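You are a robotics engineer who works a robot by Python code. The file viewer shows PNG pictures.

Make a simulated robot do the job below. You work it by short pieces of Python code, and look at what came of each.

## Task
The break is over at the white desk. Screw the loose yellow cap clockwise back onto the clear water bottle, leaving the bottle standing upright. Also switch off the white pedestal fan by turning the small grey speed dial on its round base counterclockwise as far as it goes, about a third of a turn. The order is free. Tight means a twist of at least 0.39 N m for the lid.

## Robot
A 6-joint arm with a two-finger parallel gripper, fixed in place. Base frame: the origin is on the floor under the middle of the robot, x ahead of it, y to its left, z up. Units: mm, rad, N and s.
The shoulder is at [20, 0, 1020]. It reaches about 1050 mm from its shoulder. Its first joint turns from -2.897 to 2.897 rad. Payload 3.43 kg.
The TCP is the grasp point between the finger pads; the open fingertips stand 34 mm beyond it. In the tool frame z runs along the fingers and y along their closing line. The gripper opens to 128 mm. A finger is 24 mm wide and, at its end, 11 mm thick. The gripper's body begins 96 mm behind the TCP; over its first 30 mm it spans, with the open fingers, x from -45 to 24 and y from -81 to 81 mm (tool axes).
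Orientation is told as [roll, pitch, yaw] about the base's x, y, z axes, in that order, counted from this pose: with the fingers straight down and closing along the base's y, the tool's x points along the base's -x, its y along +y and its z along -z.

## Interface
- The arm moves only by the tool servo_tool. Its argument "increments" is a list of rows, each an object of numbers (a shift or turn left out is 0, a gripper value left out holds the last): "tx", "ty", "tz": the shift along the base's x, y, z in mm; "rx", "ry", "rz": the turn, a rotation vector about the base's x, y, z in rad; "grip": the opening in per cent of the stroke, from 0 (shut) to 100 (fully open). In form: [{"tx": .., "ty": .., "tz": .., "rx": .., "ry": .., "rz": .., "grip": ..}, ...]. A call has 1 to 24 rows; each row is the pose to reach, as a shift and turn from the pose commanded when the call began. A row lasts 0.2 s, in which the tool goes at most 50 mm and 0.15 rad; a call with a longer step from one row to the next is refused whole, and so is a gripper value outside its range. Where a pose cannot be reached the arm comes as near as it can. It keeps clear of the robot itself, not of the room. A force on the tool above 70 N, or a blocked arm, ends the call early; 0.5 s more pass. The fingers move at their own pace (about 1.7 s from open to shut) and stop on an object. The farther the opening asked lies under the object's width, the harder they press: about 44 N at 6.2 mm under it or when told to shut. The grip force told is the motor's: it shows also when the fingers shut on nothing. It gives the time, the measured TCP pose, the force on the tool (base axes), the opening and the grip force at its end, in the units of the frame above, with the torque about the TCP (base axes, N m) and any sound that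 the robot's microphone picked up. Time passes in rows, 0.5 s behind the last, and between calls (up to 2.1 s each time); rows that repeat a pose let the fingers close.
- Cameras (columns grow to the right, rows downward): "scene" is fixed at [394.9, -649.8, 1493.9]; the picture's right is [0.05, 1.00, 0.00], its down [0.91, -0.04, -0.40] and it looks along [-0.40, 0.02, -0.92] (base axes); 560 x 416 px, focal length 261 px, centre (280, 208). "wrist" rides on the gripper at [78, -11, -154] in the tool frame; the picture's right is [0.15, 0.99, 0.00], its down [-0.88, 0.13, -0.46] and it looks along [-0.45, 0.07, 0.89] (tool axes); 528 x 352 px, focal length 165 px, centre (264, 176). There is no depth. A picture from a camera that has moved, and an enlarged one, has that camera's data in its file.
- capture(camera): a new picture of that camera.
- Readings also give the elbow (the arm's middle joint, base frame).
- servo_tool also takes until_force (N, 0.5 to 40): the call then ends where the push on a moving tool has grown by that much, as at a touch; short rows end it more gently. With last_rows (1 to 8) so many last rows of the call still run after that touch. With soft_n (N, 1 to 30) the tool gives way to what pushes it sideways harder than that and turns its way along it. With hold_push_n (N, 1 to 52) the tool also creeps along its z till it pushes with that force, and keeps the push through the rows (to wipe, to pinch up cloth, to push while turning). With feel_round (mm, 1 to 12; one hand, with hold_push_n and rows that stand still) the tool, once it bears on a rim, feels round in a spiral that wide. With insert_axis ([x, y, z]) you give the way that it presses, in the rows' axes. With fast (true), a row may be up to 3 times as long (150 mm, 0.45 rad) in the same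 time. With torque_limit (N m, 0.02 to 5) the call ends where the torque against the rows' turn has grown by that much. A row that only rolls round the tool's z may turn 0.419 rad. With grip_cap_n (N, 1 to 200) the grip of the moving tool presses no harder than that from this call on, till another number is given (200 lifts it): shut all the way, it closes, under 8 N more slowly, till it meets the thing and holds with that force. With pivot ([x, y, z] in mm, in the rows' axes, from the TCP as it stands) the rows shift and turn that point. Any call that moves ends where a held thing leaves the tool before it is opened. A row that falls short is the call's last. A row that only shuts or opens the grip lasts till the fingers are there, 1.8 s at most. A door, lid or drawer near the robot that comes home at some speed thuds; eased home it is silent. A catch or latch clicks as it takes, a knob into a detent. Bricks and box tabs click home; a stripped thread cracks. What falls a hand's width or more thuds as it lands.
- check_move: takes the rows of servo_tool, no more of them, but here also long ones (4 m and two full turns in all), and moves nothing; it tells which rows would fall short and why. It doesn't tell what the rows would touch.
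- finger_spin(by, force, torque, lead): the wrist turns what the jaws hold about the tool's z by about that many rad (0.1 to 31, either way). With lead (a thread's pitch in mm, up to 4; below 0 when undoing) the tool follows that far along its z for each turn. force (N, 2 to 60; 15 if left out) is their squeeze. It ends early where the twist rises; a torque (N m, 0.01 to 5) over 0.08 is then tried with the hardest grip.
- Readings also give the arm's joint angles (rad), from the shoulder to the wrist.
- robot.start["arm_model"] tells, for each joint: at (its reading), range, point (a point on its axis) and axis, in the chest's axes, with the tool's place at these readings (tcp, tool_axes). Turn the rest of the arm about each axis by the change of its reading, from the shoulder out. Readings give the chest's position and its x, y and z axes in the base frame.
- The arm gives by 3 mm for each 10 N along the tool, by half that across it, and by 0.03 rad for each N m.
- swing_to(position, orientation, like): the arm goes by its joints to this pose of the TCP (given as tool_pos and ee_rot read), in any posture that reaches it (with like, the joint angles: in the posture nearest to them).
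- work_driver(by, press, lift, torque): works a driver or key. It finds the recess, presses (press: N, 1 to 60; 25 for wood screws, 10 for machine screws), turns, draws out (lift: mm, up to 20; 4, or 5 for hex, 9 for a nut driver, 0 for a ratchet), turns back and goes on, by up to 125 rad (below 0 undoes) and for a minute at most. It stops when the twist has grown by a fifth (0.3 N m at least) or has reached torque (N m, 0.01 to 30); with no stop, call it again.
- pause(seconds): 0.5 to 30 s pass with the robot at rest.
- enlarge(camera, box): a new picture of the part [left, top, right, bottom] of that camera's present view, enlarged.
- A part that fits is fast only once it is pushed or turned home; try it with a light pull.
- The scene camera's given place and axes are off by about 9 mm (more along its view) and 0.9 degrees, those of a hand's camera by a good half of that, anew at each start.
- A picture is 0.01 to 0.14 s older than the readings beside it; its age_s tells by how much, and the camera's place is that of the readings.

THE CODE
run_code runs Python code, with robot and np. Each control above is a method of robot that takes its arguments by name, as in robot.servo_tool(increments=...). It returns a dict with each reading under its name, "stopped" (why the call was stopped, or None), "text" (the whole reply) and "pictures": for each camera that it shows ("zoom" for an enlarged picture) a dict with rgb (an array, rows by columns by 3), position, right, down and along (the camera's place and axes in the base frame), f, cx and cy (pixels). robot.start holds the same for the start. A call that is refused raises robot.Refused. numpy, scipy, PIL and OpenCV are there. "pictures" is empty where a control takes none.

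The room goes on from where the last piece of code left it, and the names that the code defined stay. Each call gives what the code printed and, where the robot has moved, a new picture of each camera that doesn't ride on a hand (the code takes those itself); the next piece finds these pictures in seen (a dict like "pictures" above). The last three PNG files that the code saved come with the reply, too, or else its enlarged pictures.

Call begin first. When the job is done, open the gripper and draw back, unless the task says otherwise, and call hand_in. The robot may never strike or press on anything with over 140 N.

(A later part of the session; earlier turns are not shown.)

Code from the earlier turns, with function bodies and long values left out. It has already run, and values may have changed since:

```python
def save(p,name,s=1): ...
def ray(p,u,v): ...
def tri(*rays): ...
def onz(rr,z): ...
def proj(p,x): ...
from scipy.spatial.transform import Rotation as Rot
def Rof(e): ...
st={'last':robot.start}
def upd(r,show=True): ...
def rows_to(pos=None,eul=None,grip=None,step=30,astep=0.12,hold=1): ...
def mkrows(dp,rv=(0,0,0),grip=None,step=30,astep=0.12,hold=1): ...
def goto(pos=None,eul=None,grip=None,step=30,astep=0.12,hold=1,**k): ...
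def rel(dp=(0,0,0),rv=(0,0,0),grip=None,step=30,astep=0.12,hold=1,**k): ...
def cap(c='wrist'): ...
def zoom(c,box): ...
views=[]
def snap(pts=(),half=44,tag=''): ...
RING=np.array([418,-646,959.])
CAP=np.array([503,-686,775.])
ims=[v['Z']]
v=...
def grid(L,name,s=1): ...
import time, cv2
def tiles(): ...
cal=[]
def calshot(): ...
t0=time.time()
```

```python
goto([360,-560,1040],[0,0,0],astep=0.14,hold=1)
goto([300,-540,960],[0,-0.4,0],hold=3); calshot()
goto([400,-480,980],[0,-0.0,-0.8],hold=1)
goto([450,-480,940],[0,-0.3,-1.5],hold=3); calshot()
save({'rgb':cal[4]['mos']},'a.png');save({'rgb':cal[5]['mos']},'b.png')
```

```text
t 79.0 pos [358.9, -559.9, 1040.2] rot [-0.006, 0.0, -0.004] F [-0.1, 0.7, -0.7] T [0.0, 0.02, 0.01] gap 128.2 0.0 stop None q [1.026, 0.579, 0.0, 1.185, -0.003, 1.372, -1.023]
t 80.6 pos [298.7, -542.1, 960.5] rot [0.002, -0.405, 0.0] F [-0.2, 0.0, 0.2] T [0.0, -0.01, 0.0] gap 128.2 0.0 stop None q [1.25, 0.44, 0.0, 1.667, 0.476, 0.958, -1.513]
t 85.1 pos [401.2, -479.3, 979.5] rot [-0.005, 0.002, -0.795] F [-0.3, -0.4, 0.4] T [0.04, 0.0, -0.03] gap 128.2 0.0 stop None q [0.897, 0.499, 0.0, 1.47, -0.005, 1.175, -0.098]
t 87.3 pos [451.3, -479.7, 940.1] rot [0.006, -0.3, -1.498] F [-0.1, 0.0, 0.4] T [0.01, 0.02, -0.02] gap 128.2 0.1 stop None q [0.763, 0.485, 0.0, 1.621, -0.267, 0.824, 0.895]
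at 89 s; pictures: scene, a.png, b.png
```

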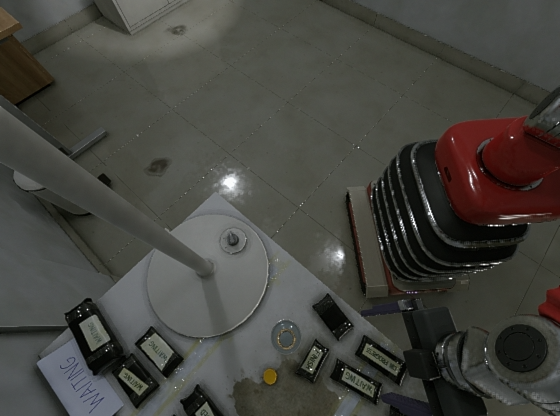

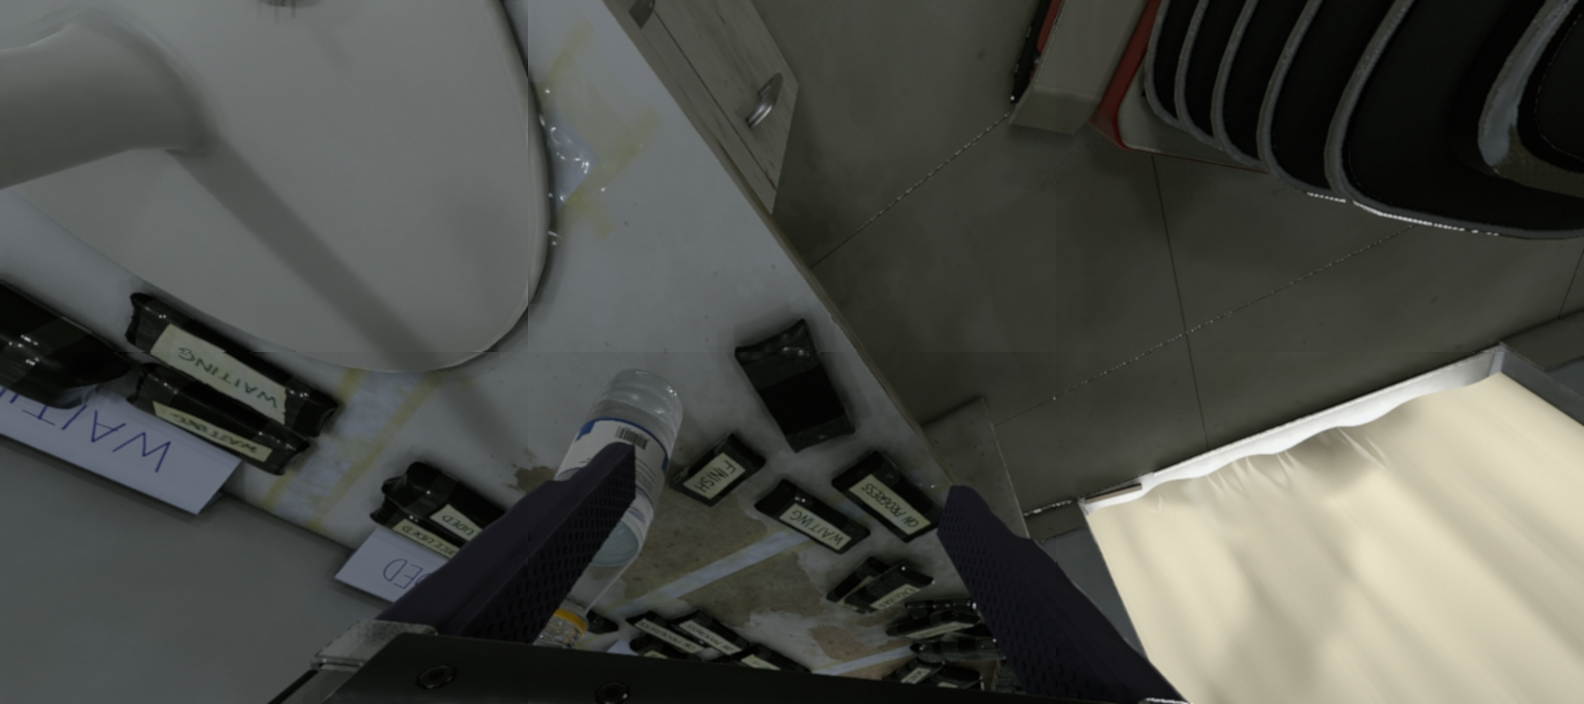

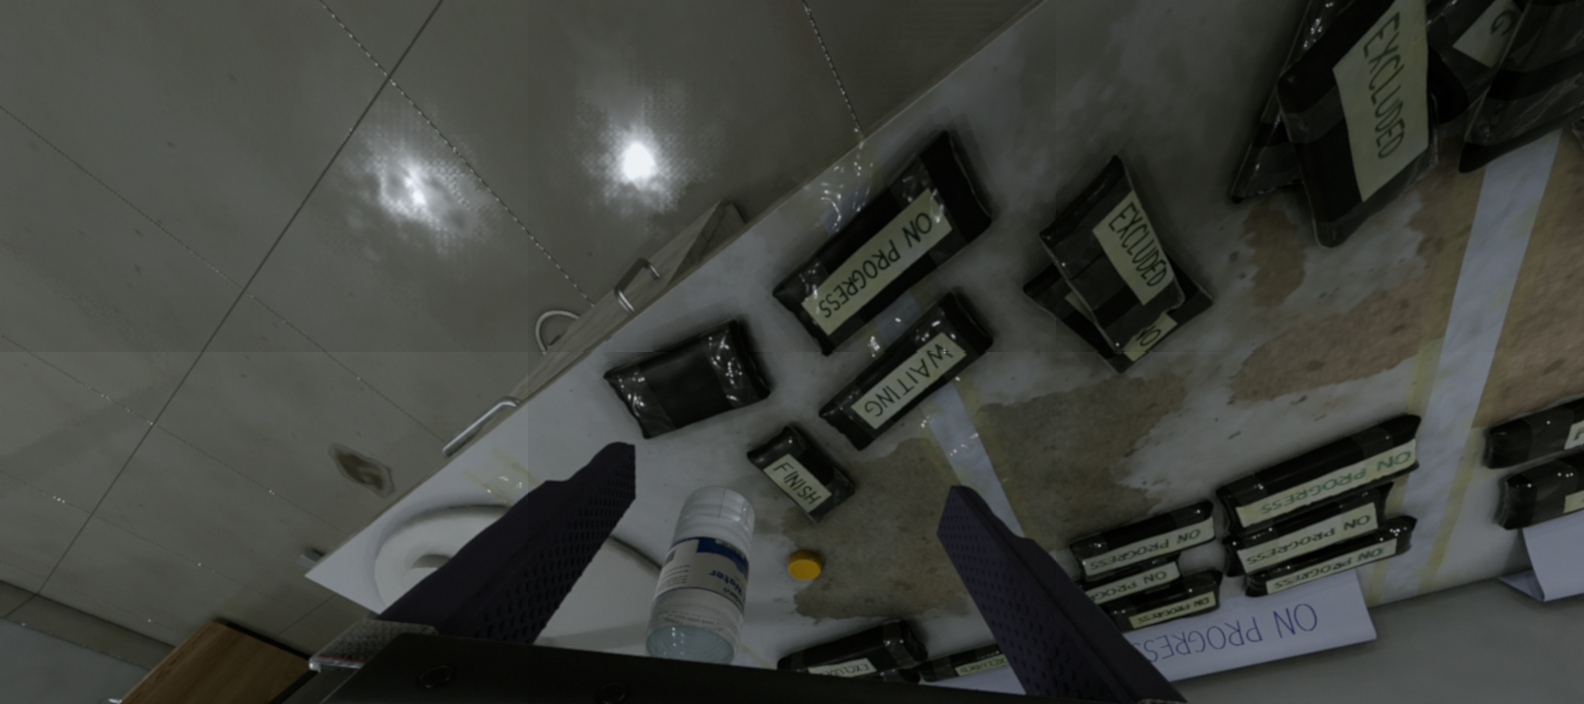

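```python
from scipy.optimize import least_squares
X0,Y0,RES,NX,NY=50,-1100,0.8,1150,1200
gx,gy=np.meshgrid(X0+RES*np.arange(NX),Y0+RES*np.arange(NY))
def ortho(v,z=770):
    out=np.zeros((NY,NX),np.uint8); msk=np.zeros((NY,NX),np.uint8)
    P=np.stack([gx,gy,np.full_like(gx,z)],-1)
    for t in v['T']:
        q=P-t['position']; zz=q@t['along']
        u=(t['cx']+t['f']*(q@t['right'])/zz-0.5).astype(np.float32); w=(t['cy']+t['f']*(q@t['down'])/zz-0.5).astype(np.float32)
        ok=(zz>10)&(u>=-.5)&(u<=527.5)&(w>=-.5)&(w<=351.5)
        g=cv2.cvtColor(t['rgb'],cv2.COLOR_RGB2GRAY)
        o=cv2.remap(g,u,w,cv2.INTER_LINEAR,borderMode=cv2.BORDER_REPLICATE); out[ok]=o[ok]; msk[ok]=255
    return out,msk
sift=cv2.SIFT_create(contrastThreshold=0.015)
F=[]
for v in cal:
    o,m=ortho(v); o=cv2.createCLAHE(2.0,(8,8)).apply(o)
    k,d=sift.detectAndCompute(o,cv2.erode(m,np.ones((9,9),np.uint8)))
    F.append((np.array([[X0+RES*a.pt[0],Y0+RES*a.pt[1],770] for a in k]),d,np.array([a.angle for a in k])))
def axes(p): return np.stack([p['right'],p['down'],p['along']],1)
M=[]
bf=cv2.BFMatcher()
for i in range(len(cal)):
    for j in range(i+1,len(cal)):
        n=0
        for a,b in bf.knnMatch(F[i][1],F[j][1],k=2):
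            da=abs((F[i][2][a.queryIdx]-F[j][2][a.trainIdx]+180)%360-180)
            if a.distance<0.7*b.distance and np.linalg.norm(F[i][0][a.queryIdx]-F[j][0][a.trainIdx])<35 and da<20:
                r_=[]
                for kk,P in ((i,F[i][0][a.queryIdx]),(j,F[j][0][a.trainIdx])):
                    W=cal[kk]['T'][0]; d=np.linalg.solve(axes(W),P-W['position']); r_.append(d/np.linalg.norm(d))
                M.append((i,j,r_[0],r_[1])); n+=1
        print(i,j,n,end='; ')
I=np.array([m[0] for m in M]);J=np.array([m[1] for m in M]);DI=np.array([m[2] for m in M]);DJ=np.array([m[3] for m in M])
AX=np.array([axes(v['T'][0]) for v in cal]); PO=np.array([v['T'][0]['position'] for v in cal])
def resid(x,full=False):
    dR=Rot.from_rotvec(x[:3]).as_matrix(); A=AX@dR; O=PO+AX@x[3:6]
    if len(x)>6:
        pr=x[6:].reshape(-1,6); A=Rot.from_rotvec(pr[:,:3]).as_matrix()@A; O=O+pr[:,3:]
    a=np.einsum('nij,nj->ni',A[I],DI); b=np.einsum('nij,nj->ni',A[J],DJ)
    n=np.cross(a,b); n/=np.linalg.norm(n,axis=1)[:,None]
    e=((O[J]-O[I])*n).sum(1)
    if full:
        w=O[J]-O[I]; c=np.cross(a,b); t=(np.cross(w,b)*c).sum(1)/(c*c).sum(1)
        return e,O[I]+a*t[:,None]
    e=np.r_[e/0.4,x[:3]/0.01,x[3:6]/5]
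    if len(x)>6: e=np.r_[e,(pr[:,:3]/0.001).ravel()*2,(pr[:,3:]/0.3).ravel()*2]
    return e
s=least_squares(resid,np.zeros(6),loss='soft_l1'); e,P=resid(s.x,True)
print('\n',s.x.round(4),np.median(abs(e)),np.median(abs(resid(np.zeros(6),True)[0])))
s2=least_squares(resid,np.r_[s.x,np.zeros(6*len(cal))],loss='soft_l1'); e2,P2=resid(s2.x,True)
print(s2.x[:6].round(4),np.median(abs(e2))); print(s2.x[6:].reshape(-1,6).round(4))
print(np.histogram(P[abs(e)<1,2],bins=np.arange(740,810,3)))
```

```text
0 1 190; 0 2 218; 0 3 214; 0 4 64; 0 5 158; 1 2 166; 1 3 490; 1 4 126; 1 5 654; 2 3 148; 2 4 156; 2 5 122; 3 4 74; 3 5 225; 4 5 80; 
 [ 1.0000e-04 -2.9000e-03  1.3800e-02 -5.2540e-01  1.2510e+00 -7.2034e+00] 0.8655129662286776 1.3801744413641537
[ 1.8000e-03 -1.6100e-02  3.0900e-02  2.0207e+00 -5.8883e+00  1.7751e+01] 0.1312174723179535
[[ 0.0000e+00 -1.0000e-04 -1.0000e-03 -4.4600e-02  1.2800e-02 -1.0470e-01]
 [-1.0000e-04 -2.6000e-03  3.0000e-04  9.3690e-01  5.6130e-01 -2.1260e-01]
 [ 2.4000e-03 -6.0000e-04  2.0000e-04  1.5500e-01  1.8260e-01  6.3100e-02]
 [-1.6000e-03  3.0000e-04  8.0000e-04  9.0000e-03 -1.6110e-01 -1.3445e+00]
 [-6.5000e-03 -8.0000e-04 -7.0000e-04 -8.8100e-02 -1.1430e-01  1.8818e+00]
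 [ 4.0000e-04  3.3000e-03 -9.0000e-04 -6.4570e-01 -8.3300e-02  3.1085e+00]]
(array([ 14,  57,  94, 336, 405, 133,  68,  67, 222, 210,  99,  24,   7,
         3,   6,   5,   0,   0,   0,   0,   0,   0,   0]), array([740, 743, 746, 749, 752, 755, 758, 761, 764, 767, 770, 773, 776,
       779, 782, 785, 788, 791, 794, 797, 800, 803, 806, 809]))
at 89 s; pictures: none, as the robot has not moved
```

```python
def undist(D,k):
    xy=D[:,:2]/D[:,2:]; r2=(xy**2).sum(1)[:,None]
    d=np.c_[xy*(1+k[0]+k[1]*r2),np.ones(len(D))]; return d/np.linalg.norm(d,axis=1)[:,None]
def resid(x,full=False,lens=True,sr=0.002,sp=0.5):
    dR=Rot.from_rotvec(x[:3]).as_matrix(); A=AX@dR; O=PO+AX@x[3:6]
    k=x[6:8] if lens else (0,0)
    if len(x)>8:
        pr=x[8:].reshape(-1,6); Q=Rot.from_rotvec(pr[:,:3]).as_matrix(); TC=np.array([v['pos'] for v in cal])
        A=Q@A; O=TC+np.einsum('nij,nj->ni',Q,O-TC)+pr[:,3:]
    a=np.einsum('nij,nj->ni',A[I],undist(DI,k)); b=np.einsum('nij,nj->ni',A[J],undist(DJ,k))
    w=O[J]-O[I]; c=np.cross(a,b)
    e=(w*c).sum(1)/np.sqrt((np.cross(w,a)**2).sum(1)+(np.cross(w,b)**2).sum(1))
    if full:
        t=(np.cross(w,b)*c).sum(1)/(c*c).sum(1)
        return e,O[I]+a*t[:,None]
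    e=e/0.001; e=np.sign(e)*np.sqrt(np.log1p(e*e))*0.5
    e=np.r_[e,x[:3]/0.01,x[3:6]/4,x[6:8]/0.05]
    if len(x)>8: e=np.r_[e,(pr[:,:3]/sr).ravel(),(pr[:,3:]/sp).ravel()]
    return e
np.set_printoptions(suppress=True,linewidth=150)
for lens in (False,True):
    s=least_squares(resid,np.zeros(8),kwargs=dict(lens=lens)); e,P=resid(s.x,True,lens)
    print(lens,s.x.round(4),np.median(abs(e)))
    s2=least_squares(resid,np.r_[s.x,np.zeros(6*len(cal))],kwargs=dict(lens=lens)); e2,P2=resid(s2.x,True,lens)
    print(s2.x[:8].round(4),np.median(abs(e2))); print(s2.x[8:].reshape(-1,6).round(4))
    print(np.histogram(P2[abs(e2)<0.001,2],bins=np.arange(740,800,2))[0])
for v in cal:
    R=Rof(v['rot']); W=v['T'][0]
    print((R.T@(W['position']-v['pos'])).round(1),(R.T@W['along']).round(4),(R.T@W['right']).round(4))
```

```text
False [ 0.0002 -0.0014  0.0106 -0.6699  0.8802 -6.6373  0.      0.    ] 0.0010445302410026077
[ 0.0018 -0.0093  0.0198  1.3043  0.4735 -2.5278 -0.      0.    ] 0.00020204284047798375
[[ 0.0006  0.001  -0.0009 -0.5155 -0.0157  0.0985]
 [-0.0006 -0.0015 -0.0001  0.6753 -0.0707 -0.0648]
 [ 0.0007 -0.0006 -0.0002  0.1388  0.0003  0.2691]
 [-0.002   0.0006  0.0004 -0.045  -0.557  -0.5916]
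 [-0.0014 -0.0012 -0.0005  0.3926 -0.0551  0.3581]
 [ 0.0015  0.0006 -0.0003 -0.6462  0.6981 -0.0692]]
[   1    2    4   44 1076  465   23    9   13   19   29   62  416  517   71   39    9    3    3   10   21    2    3    0    0    0    0    0    0]
True [ 0.0009 -0.0125  0.0311  1.436   2.5615  1.4552  0.0206  0.0088] 0.0009130327718612939
[ 0.002  -0.0092  0.0195  1.2721  0.4786 -2.8172 -0.0016 -0.001 ] 0.00019989999051154043
[[ 0.0007  0.0009 -0.0008 -0.48   -0.0233  0.0737]
 [-0.0004 -0.0016 -0.      0.703  -0.0835 -0.0532]
 [ 0.0009 -0.0007 -0.0003  0.1336  0.0013  0.2674]
 [-0.0021  0.0007  0.0003 -0.0249 -0.5348 -0.5784]
 [-0.0015 -0.0013 -0.0007  0.3594 -0.0272  0.3985]
 [ 0.0012  0.0006 -0.0002 -0.6911  0.6674 -0.1081]]
[   1    1    5   40 1028  515   24   11   12   18   27   59  399  552   51   52    7    2    3   12   17    4    3    0    0    0    0    0    0]
[  79.   -12.5 -152.5] [-0.4504  0.0717  0.8899] [ 0.15    0.9887 -0.0037]
[  78.4  -11.2 -154.1] [-0.4515  0.0657  0.8899] [0.1462 0.9893 0.0012]
[  77.6  -12.3 -154.5] [-0.4498  0.0684  0.8904] [ 0.1476  0.989  -0.0015]
[  77.8  -11.8 -155.6] [-0.4523  0.0673  0.8894] [ 0.1453  0.9893 -0.0011]
[  76.7  -11.  -153.4] [-0.4497  0.0681  0.8906] [ 0.1469  0.9891 -0.0015]
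[  76.1   -9.8 -154.1] [-0.4506  0.0658  0.8903] [0.1477 0.989  0.0017]
at 89 s; pictures: none, as the robot has not moved
```

```python
s2=least_squares(resid,np.zeros(8+6*len(cal)),kwargs=dict(lens=False)); XC=s2.x[:6].copy(); print(XC)
def fix(p):
    q=dict(p); A=axes(p); B=A@Rot.from_rotvec(XC[:3]).as_matrix()
    q['position']=p['position']+A@XC[3:6]; q['right'],q['down'],q['along']=B.T; return q
def projn(p,X):
    q=np.asarray(X,float)-p['position']; z=q@p['along']
    return np.stack([p['cx']+p['f']*(q@p['right'])/z,p['cy']+p['f']*(q@p['down'])/z],-1)
def ymask(p):
    h=cv2.cvtColor(p['rgb'],cv2.COLOR_RGB2HSV)
    return ((h[...,0]>14)&(h[...,0]<32)&(h[...,1]>150)&(h[...,2]>45)).astype(np.uint8)
th=np.linspace(0,2*np.pi,120,endpoint=False)
def circ(c,r): return np.c_[c[0]+r*np.cos(th),c[1]+r*np.sin(th),np.full_like(th,c[2])]
dirs=np.c_[np.cos(th[::5]),np.sin(th[::5])]
obs=[]
for i,v in enumerate(views):
    p=fix(v['Z'][1]); m=ymask(p); n,lab,stt,cen=cv2.connectedComponentsWithStats(m)
    c=proj(p,[503,-682,757]); 
    ks=[k for k in range(1,n) if stt[k,4]>1500 and np.linalg.norm(cen[k]-c)<50]
    if ks:
        yy,xx=np.nonzero(lab==ks[0]); obs.append((i,p,((np.c_[xx,yy]+0.5)@dirs.T).max(0)+0.3))
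def rc(x):
    return np.concatenate([(projn(p,np.r_[circ([x[0],x[1],749.5],x[2]),circ([x[0],x[1],749.5+x[3]],x[2]-0.5)])@dirs.T).max(0)-s_ for i,p,s_ in obs])
sc=least_squares(rc,[503,-682,15,12],loss='soft_l1'); print([o[0] for o in obs],sc.x,np.abs(sc.fun).reshape(len(obs),-1).mean(1))
obr=[]
for i,v in enumerate(views[:9]):
    p=fix(v['Z'][0]); m=ymask(p); yy,xx=np.nonzero(m); c=proj(p,RING); cc=proj(p,[sc.x[0],sc.x[1],756])
    pts=np.c_[xx,yy]+0.5
    k=(np.linalg.norm(pts-c,axis=1)<110)&((np.linalg.norm(pts-cc,axis=1)>42))
    obr.append((i,p,pts[k]))
    print(i,k.sum())
out=[]
for i,p,pts in obr:
    im=p['rgb'].copy(); im=np.clip(im*1.8,0,255).astype(np.uint8)
    for a in pts.astype(int): im[a[1],a[0]]=(255,0,0)
    out.append({'rgb':im})
grid([out[0:3],out[3:6],out[6:9]],'a.png')
```

```text
[ 0.00181218 -0.00934509  0.01983764  1.3043177   0.47344249 -2.52769828]
[1, 3, 4, 5, 6, 10] [ 501.73218608 -701.01500295   15.05594212   12.69602815] [1.45606622 1.76541624 1.35395031 1.48309424 1.75767009 2.90802491]
0 1237
1 1046
2 646
3 849
4 750
5 1015
6 1151
7 1035
8 1100
at 89 s; pictures: a.png
```

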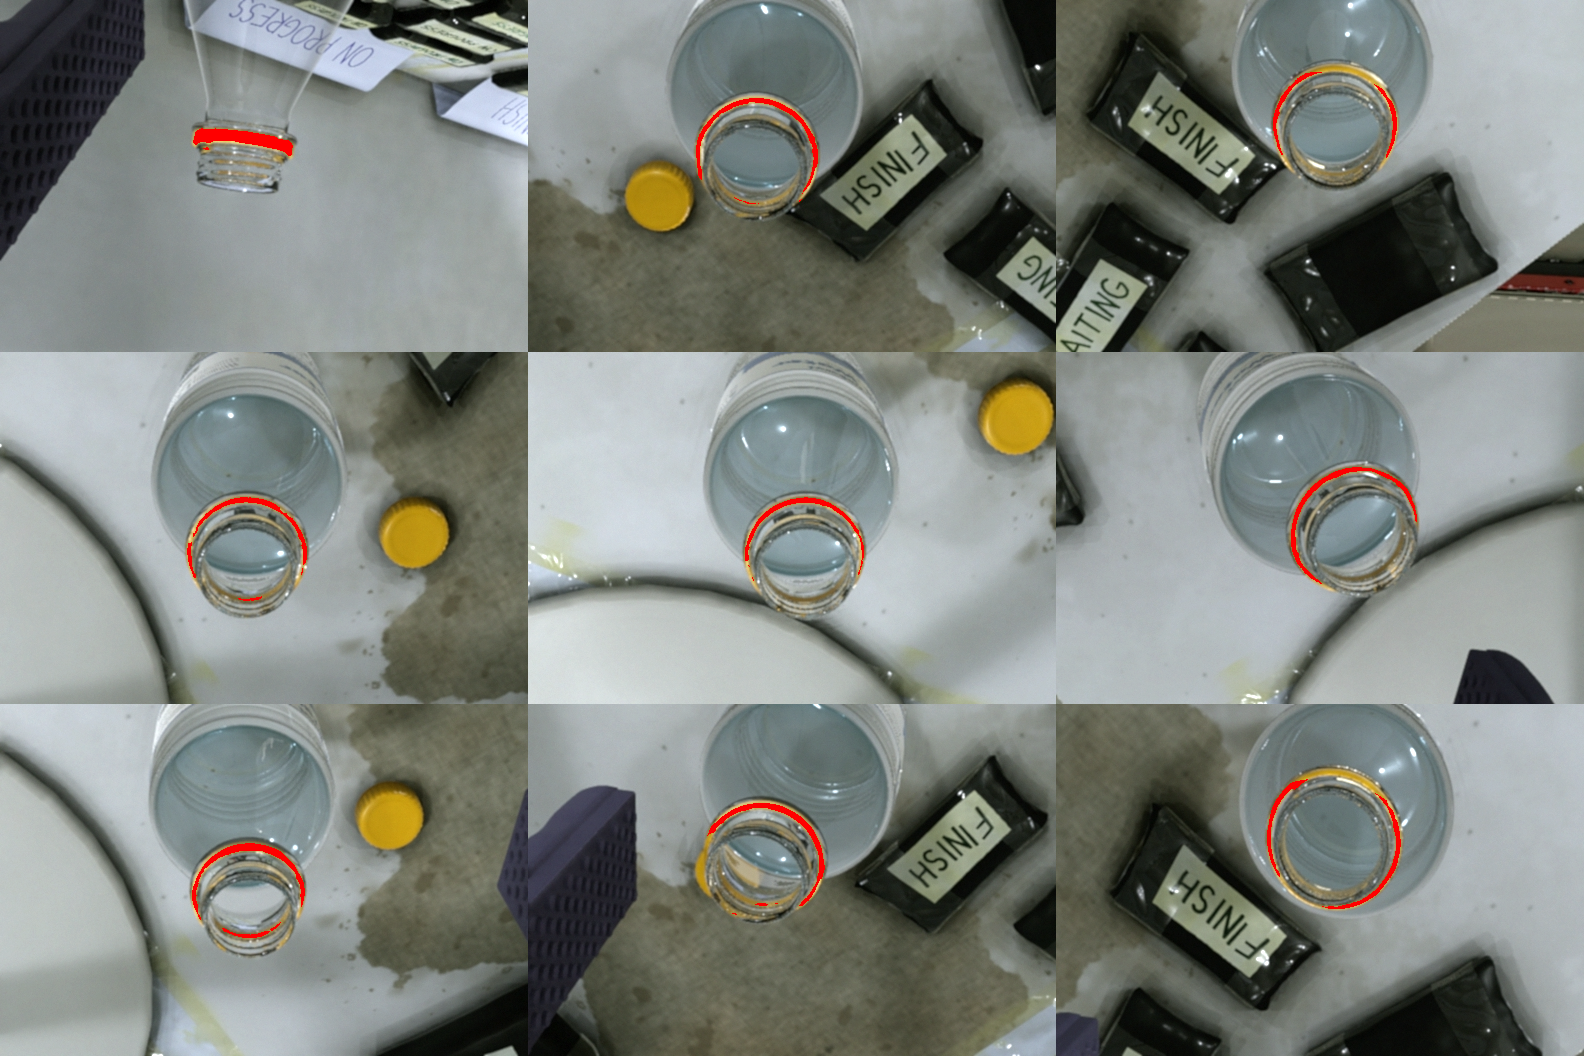

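```python
from scipy.spatial import cKDTree
th2=np.linspace(0,2*np.pi,720)
def circ2(c,r): return np.c_[c[0]+r*np.cos(th2),c[1]+r*np.sin(th2),np.full_like(th2,c[2])]
def rr(x):
    return np.concatenate([cKDTree(projn(p,circ2(x[:3],x[3]))).query(pts[::4])[0] for i,p,pts in obr])
sr_=least_squares(rr,[416,-650,950,14.5],loss='cauchy',f_scale=3); print(sr_.x)
RG=sr_.x
def overlay(p,curves,gain=1.8,s=2):
    im=np.clip(p['rgb']*gain,0,255).astype(np.uint8); im=cv2.resize(im,None,fx=s,fy=s,interpolation=cv2.INTER_CUBIC)
    for C,col in curves:
        cv2.polylines(im,[np.round((projn(p,C)*s-0.5)*16).astype(np.int32)],False,col,1,cv2.LINE_AA,4)
    return {'rgb':im}
out=[]
for i,p,pts in obr:
    o=overlay(p,[(circ2(RG[:3],RG[3]),(255,0,0)),(circ2(RG[:3]+[0,0,14],12.5),(0,255,0))],s=3)
    c=(proj(p,RG[:3]+[0,0,6])*3).astype(int); im=np.pad(o['rgb'],((250,250),(250,250),(0,0)))
    out.append({'rgb':im[c[1]:c[1]+500,c[0]:c[0]+500]})
grid([out[0:3],out[3:6],out[6:9]],'a.png')
```

```text
[ 415.73673429 -656.14027749  948.80473998   15.15898908]
at 89 s; pictures: a.png
```

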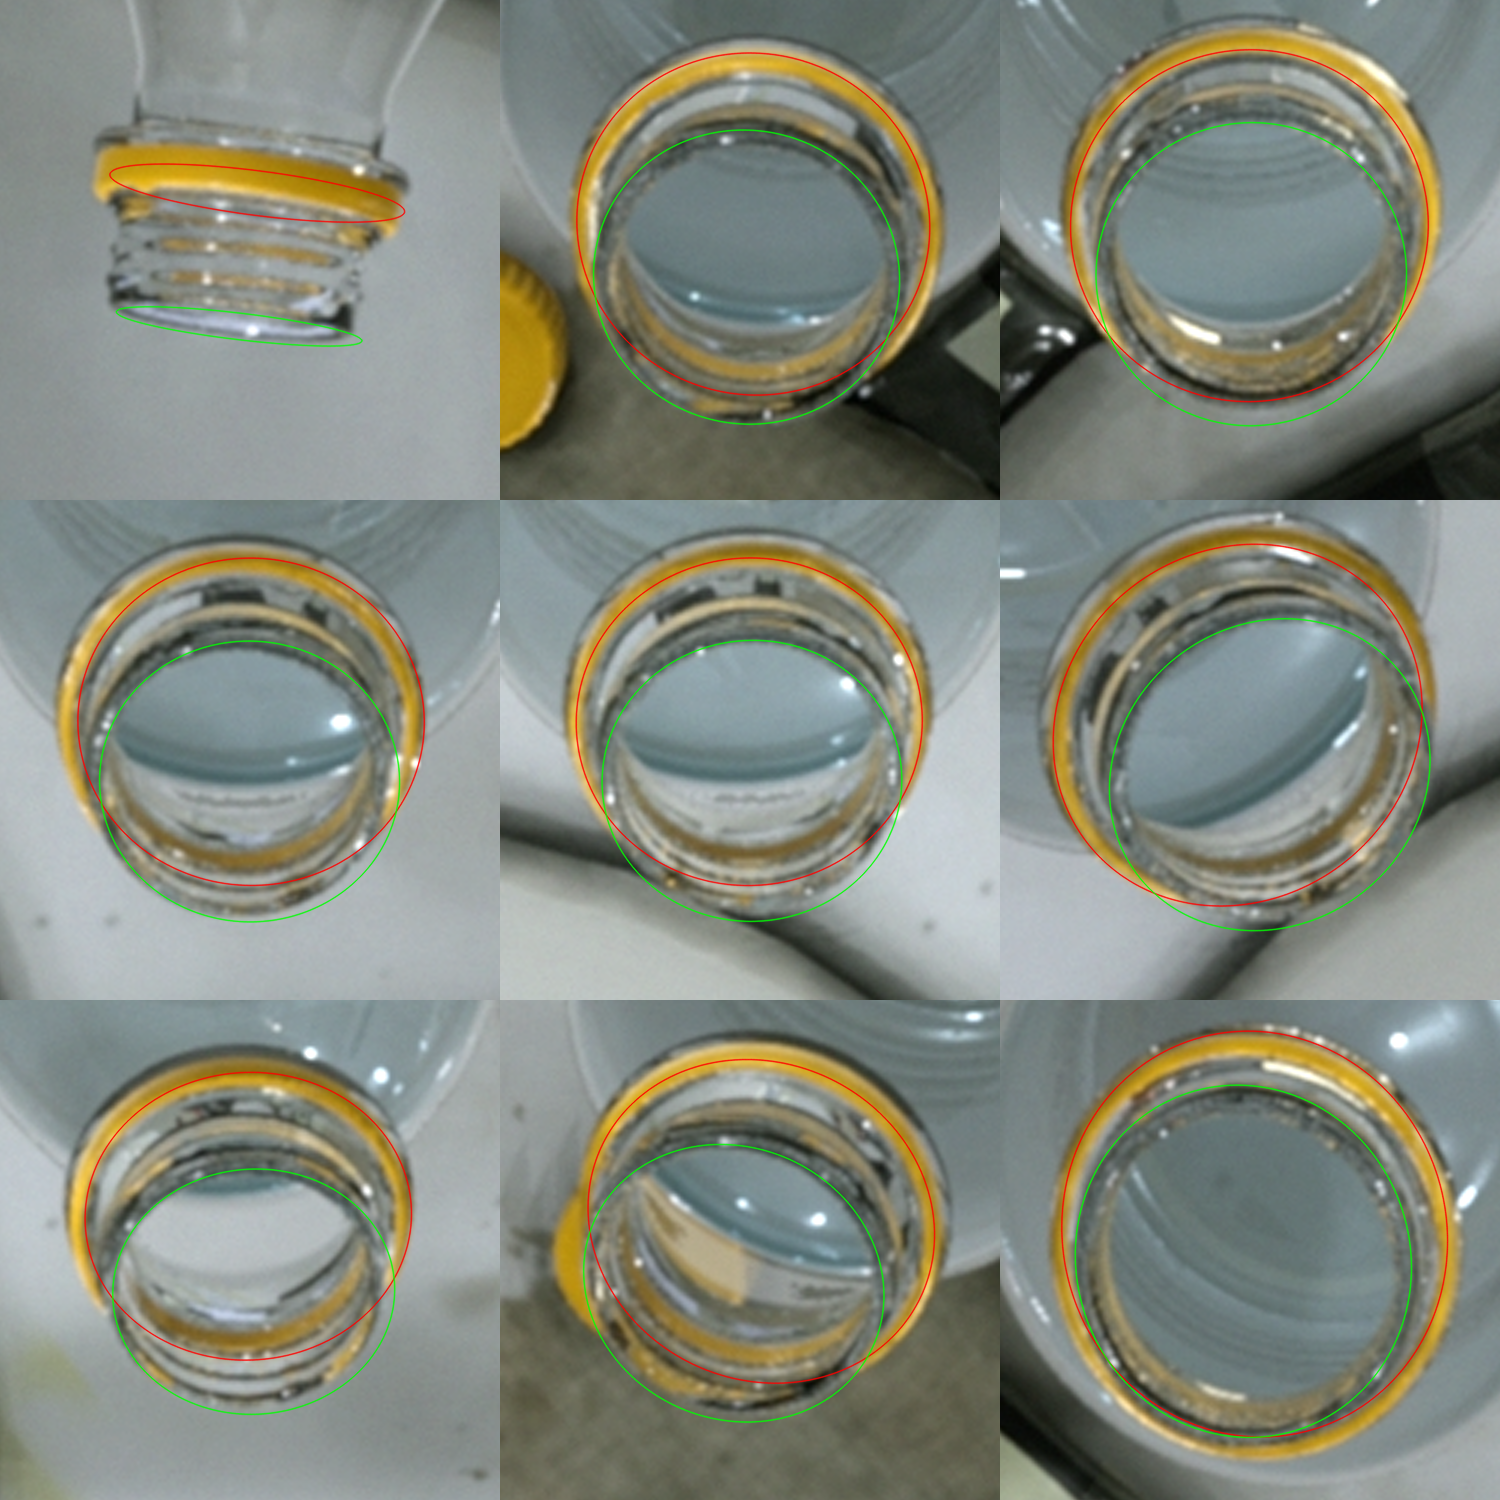

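```python
def orthoc(v,z,x0,y0,res,nx,ny):
    gx,gy=np.meshgrid(x0+res*np.arange(ny),y0+res*np.arange(nx),indexing='ij')
    out=np.zeros((ny,nx,3),np.uint8); P=np.stack([gx,gy,np.full_like(gx,z)],-1)
    for t in v:
        t=fix(t); uv=projn(t,P)-0.5; u=uv[...,0].astype(np.float32); w=uv[...,1].astype(np.float32)
        ok=((P-t['position'])@t['along']>10)&(u>=-.5)&(u<=527.5)&(w>=-.5)&(w<=351.5)
        o=cv2.remap(t['rgb'],u,w,cv2.INTER_LINEAR,borderMode=cv2.BORDER_REPLICATE); out[ok]=o[ok]
    return out
o=np.clip(orthoc(cal[3]['T'],749.5,50.,-1000.,0.6,1100,1100)*1.6,0,255).astype(np.uint8)
for x in range(100,700,100):
    cv2.line(o,(0,int((x-50)/.6)),(1100,int((x-50)/.6)),(0,255,255),1); cv2.putText(o,'x%d'%x,(2,int((x-50)/.6)-3),0,0.5,(255,255,0))
for y in range(-1000,-340,100):
    cv2.line(o,(int((y+1000)/.6),0),(int((y+1000)/.6),1100),(0,255,255),1); cv2.putText(o,'y%d'%y,(int((y+1000)/.6)+2,12),0,0.5,(255,255,0))
save({'rgb':o},'a.png')
NECK=np.array([415.7,-656.1,962.]); CAP=np.array([501.7,-701.0,756.])
def box(x,y,z,n=7):
    return np.stack(np.meshgrid(np.linspace(*x,n),np.linspace(*y,2*n+1),np.linspace(*z,n)),-1).reshape(-1,3)
def cyl(r,z):
    return np.array([[r*np.cos(a),r*np.sin(a),zz] for a in np.linspace(0,6.28,24) for zz in np.linspace(*z,8)])
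HAND=np.r_[box((-15,15),(-42,42),(-96,34)),box((-45,24),(-81,81),(-126,-96)),box((-45,35),(-81,81),(-170,-126)),box((30,100),(-35,15),(-195,-140)),cyl(50,(-300,-170))]
def bclear(P):
    h=P[:,2]-749.5; r=np.interp(h,[0,140,190,213],[34,34,17,17]); d=np.hypot(P[:,0]-NECK[0],P[:,1]-NECK[1])-r
    return np.hypot(np.maximum(d,0),np.maximum(h-213,0)).min()
def reach(p,R):
    w=p-251*R[:,2]; return np.linalg.norm(w-[20,0,1019.2])
for pitch in (-0.35,-0.45,-0.55,-0.65,0.35,0.45,0.55,0.65):
    best=[]
    for yaw in np.arange(-3.1,3.2,0.05):
        R=Rof([0,pitch,yaw]); p=CAP-28*R[:,2]
        if reach(p,R)<785: best.append((round(bclear(HAND@R.T+p)),round(yaw,2),round(reach(p,R))))
    print(pitch,max(best))
```

```text
-0.35 (0, np.float64(-0.2), 785)
-0.45 (0, np.float64(-0.05), 783)
-0.55 (0, np.float64(0.05), 784)
-0.65 (4, np.float64(-2.0), 779)
0.35 (0, np.float64(2.9), 782)
0.45 (0, np.float64(3.1), 784)
0.55 (8, np.float64(1.15), 785)
0.65 (19, np.float64(1.15), 777)
at 89 s; pictures: a.png
```

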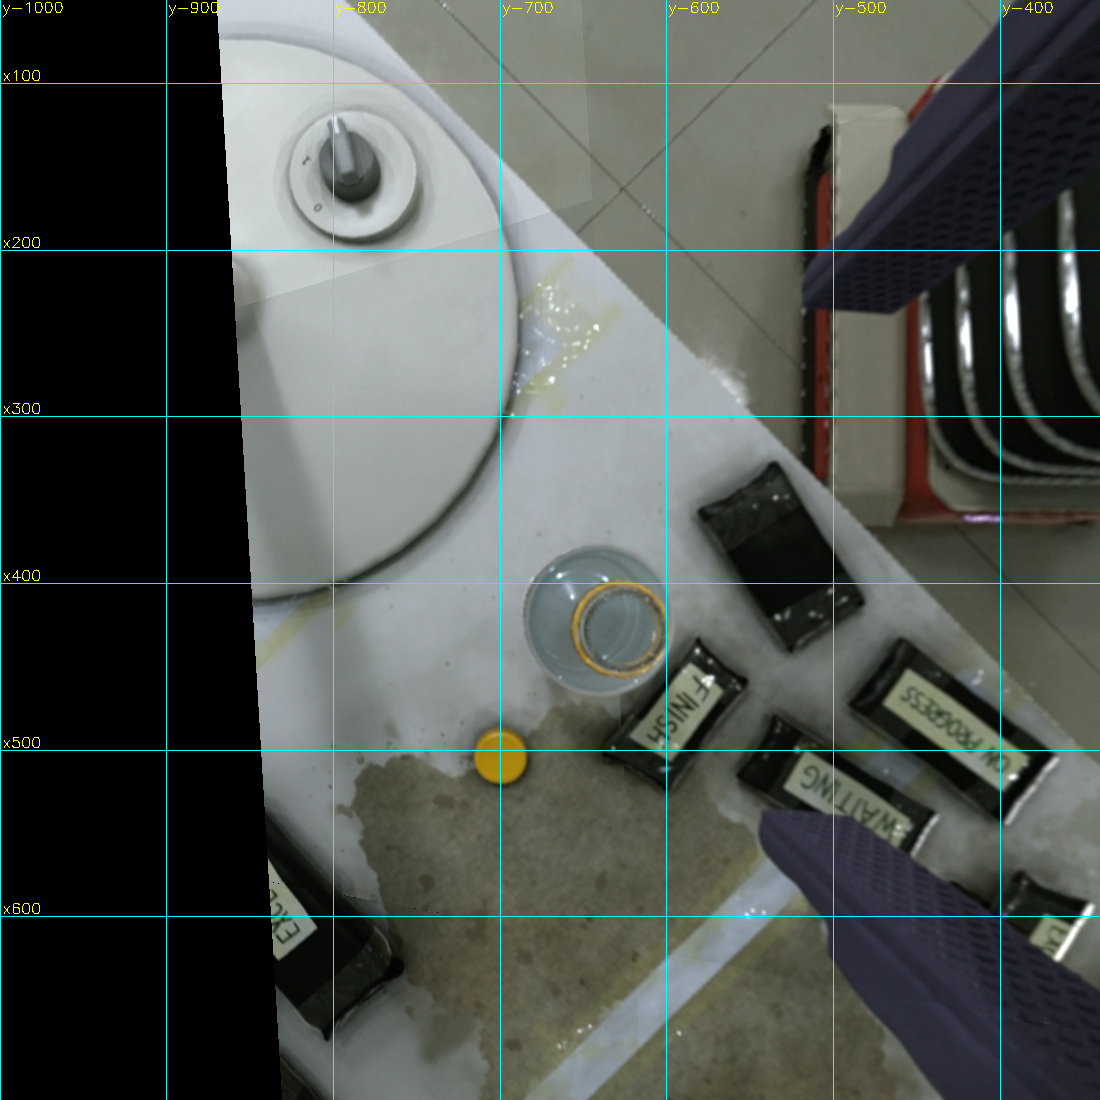

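```python
HAND=np.r_[box((-15,15),(-42,42),(-96,34)),box((-45,24),(-72,72),(-126,-96)),box((-45,35),(-72,72),(-170,-126)),box((30,100),(-35,15),(-195,-140)),cyl(50,(-300,-170))]
for pitch in (0.65,0.75,0.85):
    print(pitch,[(round(float(yaw),2),round(bclear(HAND@Rof([0,pitch,yaw]).T+CAP-28*Rof([0,pitch,yaw])[:,2])),round(reach(CAP-28*Rof([0,pitch,yaw])[:,2],Rof([0,pitch,yaw])))) for yaw in np.arange(0.95,1.5,0.1)])
def go(pos=None,eul=None,grip=None,step=30,astep=0.12,hold=2,tries=4,tol=2.5,**k):
    for t in range(tries):
        r=robot.servo_tool(increments=rows_to(pos,eul,grip,step,astep,hold),**k); upd(r,False)
        ep=0 if pos is None else np.linalg.norm(np.array(r['tool_pos'])-pos)
        er=0 if eul is None else Rot.from_matrix(Rof(eul)@Rof(r['ee_rot']).T).magnitude()
        if r['stopped'] or (ep<tol and er<0.015): break
    upd(r); return r
EG=[0,0.75,1.15]; RGm=Rof(EG)
go([520,-500,960],[0,0,-0.3])
go([540,-520,940],[0,0,1.15],grip=45)
PRE=CAP-150*RGm[:,2]; print(PRE)
print(robot.check_move(increments=rows_to(PRE,EG))['text'])
```

```text
0.65 [(0.95, 20, 810), (1.05, 21, 793), (1.15, 21, 777), (1.25, 13, 762), (1.35, 4, 747), (1.45, 0, 734)]
0.75 [(0.95, 20, 808), (1.05, 21, 789), (1.15, 21, 771), (1.25, 20, 754), (1.35, 13, 737), (1.45, 4, 721)]
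0.85 [(0.95, 20, 807), (1.05, 21, 787), (1.15, 21, 767), (1.25, 20, 747), (1.35, 18, 729), (1.45, 13, 711)]
t 94.1 pos [520.6, -499.4, 961.2] rot [-0.001, -0.003, -0.298] F [0.2, 0.6, 0.3] T [0.02, 0.06, 0.0] gap 128.2 0.0 stop None q [0.785, 0.773, 0.0, 1.054, 0.002, 1.311, -0.487]
t 97.3 pos [539.8, -521.3, 940.7] rot [0.006, 0.007, 1.143] F [0.0, -0.4, 0.3] T [0.02, -0.02, 0.01] gap 57.3 0.1 stop None q [0.784, 0.89, 0.0, 0.897, -0.007, 1.358, -1.925]
[ 543.4661309  -607.67370794  865.75333033]
every row is in reach
at 98 s; pictures: scene
```

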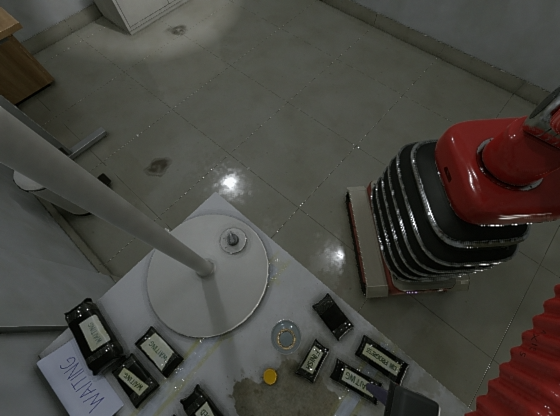

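```python
go([545,-560,920],EG,grip=37)
go(PRE,EG,step=20,hold=3)
def look(X,half=44):
    W=fix(cap()); u,w=proj(W,X); hv=half*2/3
    u=np.clip(u,half,528-half); w=np.clip(w,hv,352-hv)
    return W,fix(zoom('wrist',[u-half,w-hv,u+half,w+hv]))
def capcurves(c,z0=749.5,col=(255,0,0)): return [(circ2([c[0],c[1],z0],15),col),(circ2([c[0],c[1],z0+12.7],14.5),col)]
W,Z=look(CAP); save(W,'a.png',2); save(overlay(Z,capcurves(CAP)),'b.png')
```

```text
t 102.3 pos [546.5, -560.0, 920.4] rot [0.006, 0.751, 1.157] F [-0.2, 0.1, 0.0] T [0.02, -0.01, 0.01] gap 47.4 0.0 stop None q [0.597, 0.902, 0.0, 1.094, -0.827, 1.147, -1.393]
t 104.0 pos [542.7, -609.0, 866.1] rot [-0.003, 0.745, 1.147] F [0.5, 0.4, -0.3] T [-0.01, 0.0, 0.02] gap 47.4 0.0 stop None q [0.653, 1.042, 0.0, 0.967, -0.834, 1.098, -1.417]
at 105 s; pictures: scene, a.png, b.png
```

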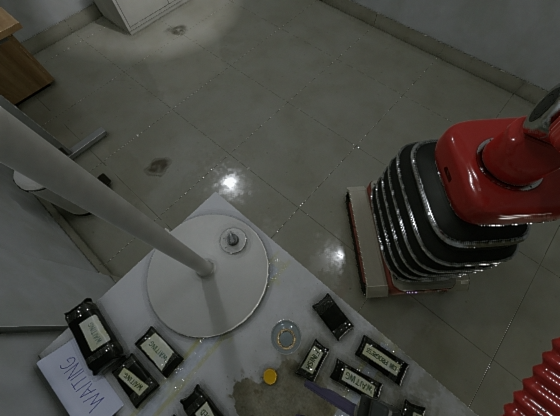

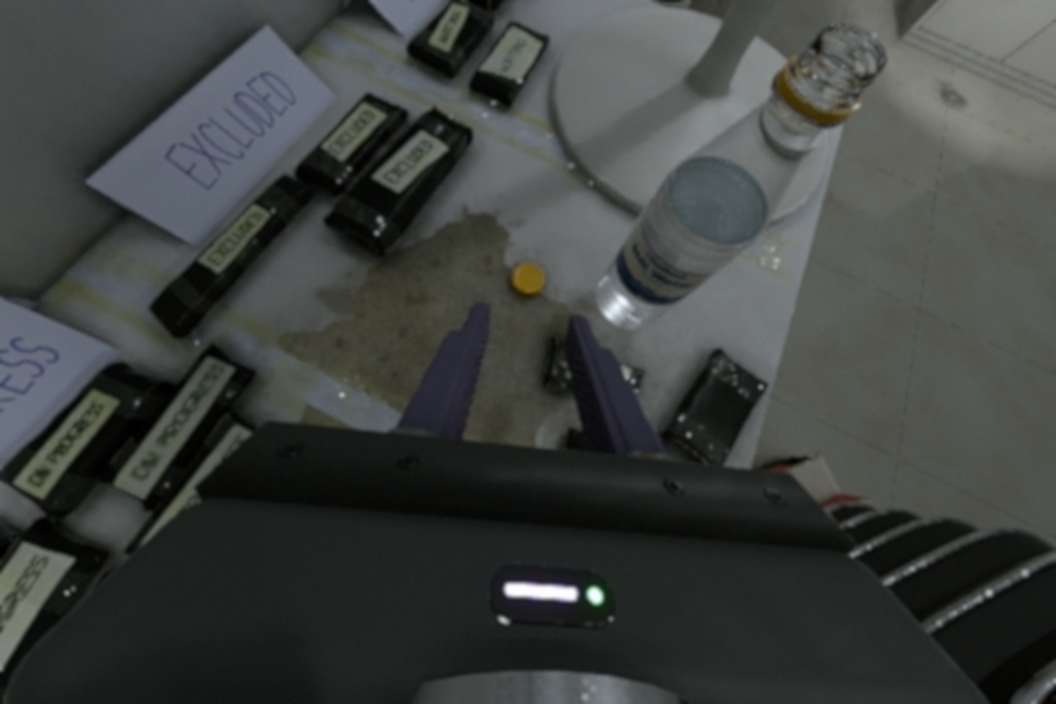

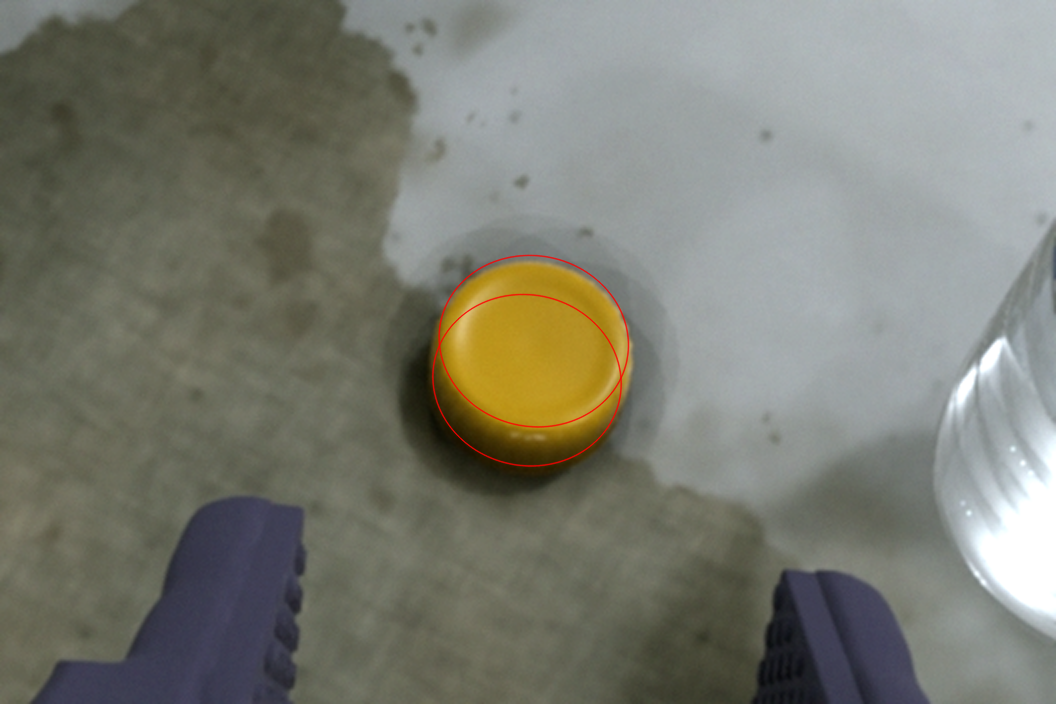

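```python
lvec=np.array([np.cos(1.15),np.sin(1.15),0])
G=np.array([CAP[0],CAP[1],784.6])+14.4*lvec; print(G)
go(G+[0,0,22]+20*lvec,EG,step=15,hold=3,until_force=6)
W,Z=look(CAP); save(W,'a.png',2); save(overlay(Z,capcurves(CAP)),'b.png')
save(zoom('scene',[220,290,360,400]),'c.png',1.5)
```

```text
[ 507.58221915 -687.85619926  784.6       ]
t 110.9 pos [515.8, -669.6, 807.4] rot [0.003, 0.752, 1.153] F [0.7, 0.5, -0.3] T [-0.02, 0.0, 0.01] gap 47.4 0.0 stop None q [0.737, 1.189, 0.0, 0.836, -0.855, 1.035, -1.461]
at 113 s; pictures: scene, a.png, b.png, c.png
```

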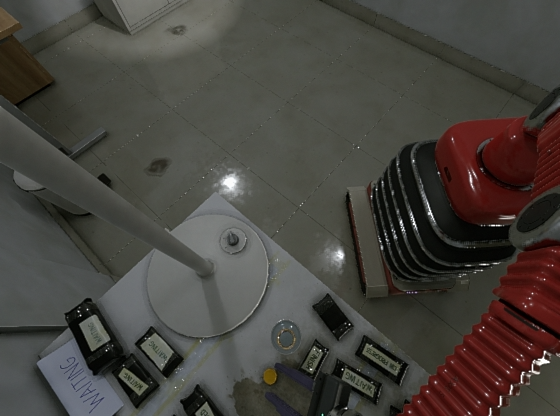

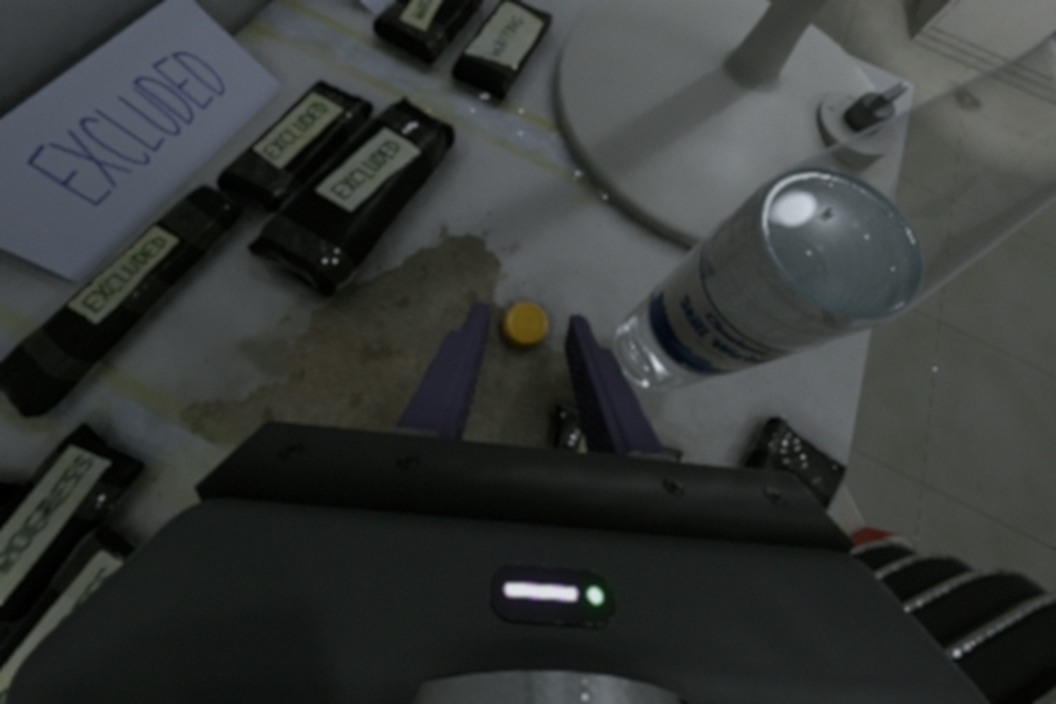

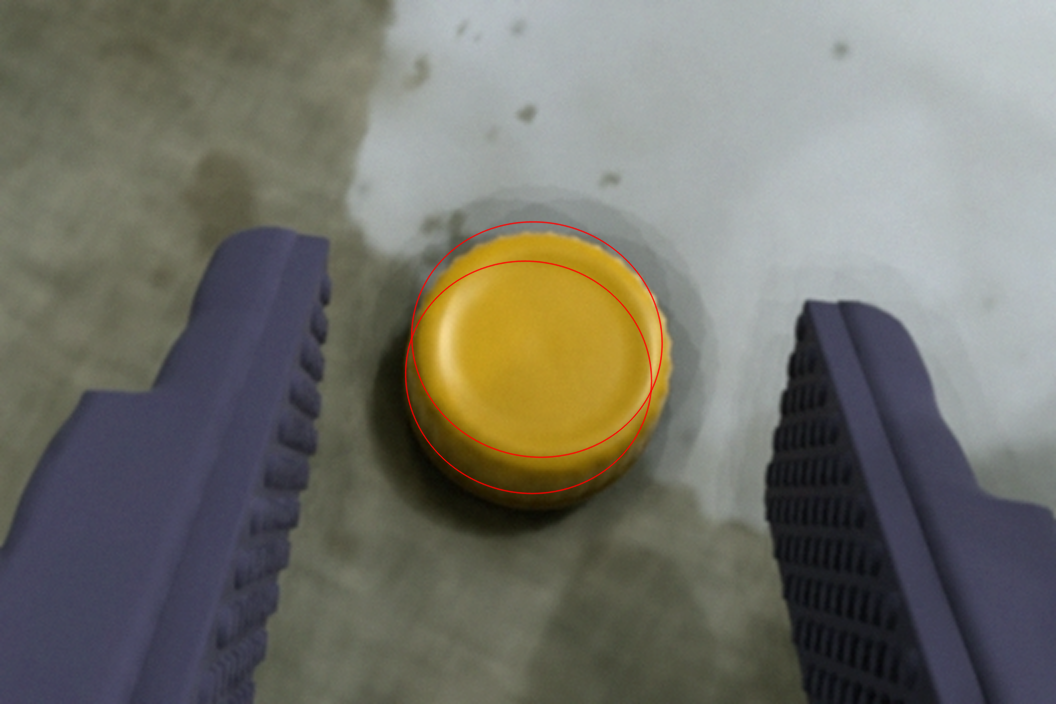

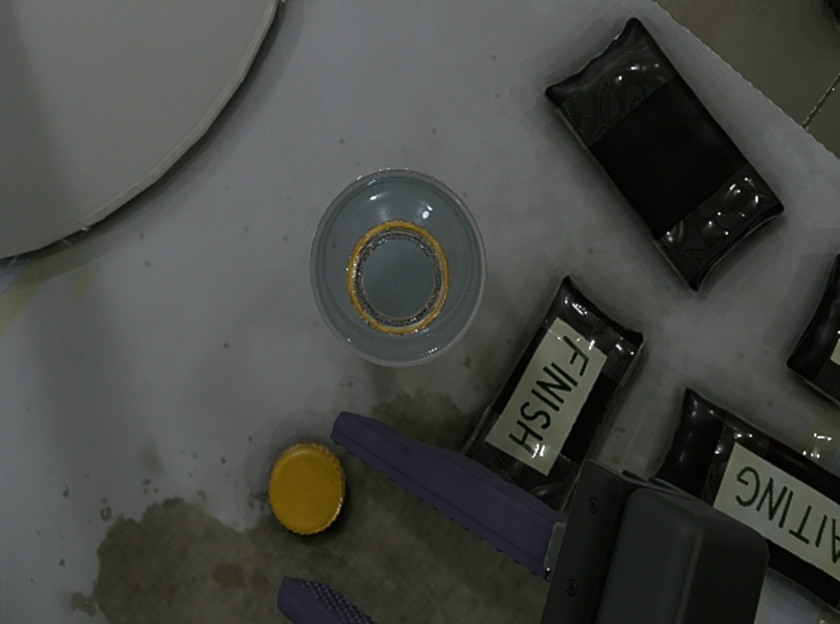

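```python
G=G+1.0*lvec
go(G+[0,0,6],EG,step=8,hold=2,until_force=4)
r=rel([0,0,-12],step=0.8,hold=0,until_force=3)
print(r['text'])
```

```text
t 116.6 pos [508.4, -686.5, 789.7] rot [0.003, 0.752, 1.153] F [-0.7, 0.8, -0.2] T [0.0, 0.0, 0.02] gap 47.4 0.0 stop None q [0.759, 1.241, 0.0, 0.777, -0.853, 1.025, -1.484]
t 119.6 pos [509.2, -687.4, 783.0] rot [0.001, 0.752, 1.151] F [-1.9, 1.1, 2.7] T [-0.01, 0.01, 0.01] gap 47.5 0.0 stop stopped in row 11: the force on the tool changed by as much as was asked; the commanded pose now lies on the row's line, as far along as the tool got q [0.759, 1.253, 0.0, 0.768, -0.857, 1.023, -1.478]
time: 119.6
tool_pos: [509.2, -687.4, 783.0]
ee_rot: [0.001, 0.752, 1.151]
contact_force: [-1.9, 1.1, 2.7]
ft_torque: [-0.01, 0.01, 0.01]
finger_gap: 47.5
finger_force: 0.0
joint angles: [0.759, 1.253, 0.0, 0.768, -0.857, 1.023, -1.478]
elbow: [303.7, -269.0, 1108.1]
joints allow a turn about the tool's z of: [4.363, -1.396]
chest position: [0.9, -0.2, 1017.7]
chest axes: [[1.0, 0.0, -0.0003], [0.0, 1.0, 0.0], [0.0003, 0.0, 1.0]]
stopped in row 11: the force on the tool changed by as much as was asked; the commanded pose now lies on the row's line, as far along as the tool got
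at 120 s; pictures: scene
```

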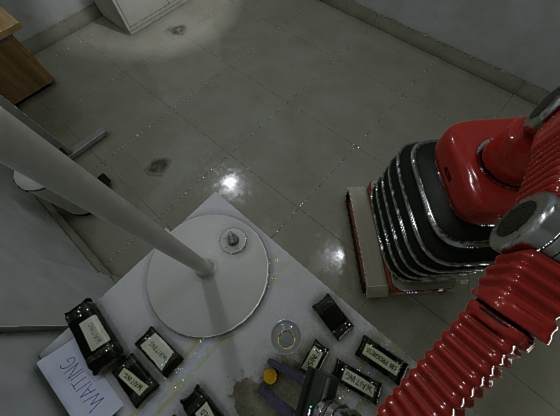

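```python
rel([0,0,2.5],hold=2)
r=upd(robot.servo_tool(increments=[{'grip':0}]*3,grip_cap_n=20))
ZGRASP=r['tool_pos'][2]; PGRASP=np.array(r['tool_pos']); EGRASP=r['ee_rot']
W,Z=look(CAP); save(overlay(Z,capcurves(CAP)),'b.png')
```

```text
t 122.4 pos [509.2, -687.5, 785.8] rot [0.003, 0.752, 1.153] F [0.5, 0.1, -0.8] T [0.03, 0.03, 0.02] gap 47.5 0.0 stop None q [0.759, 1.25, 0.0, 0.768, -0.853, 1.025, -1.482]
t 124.8 pos [507.1, -686.1, 785.8] rot [-0.003, 0.751, 1.15] F [0.8, -0.7, 0.2] T [0.02, 0.01, 0.02] gap 30.7 21.1 stop None q [0.761, 1.246, 0.0, 0.775, -0.853, 1.019, -1.48]
at 125 s; pictures: scene, b.png
```

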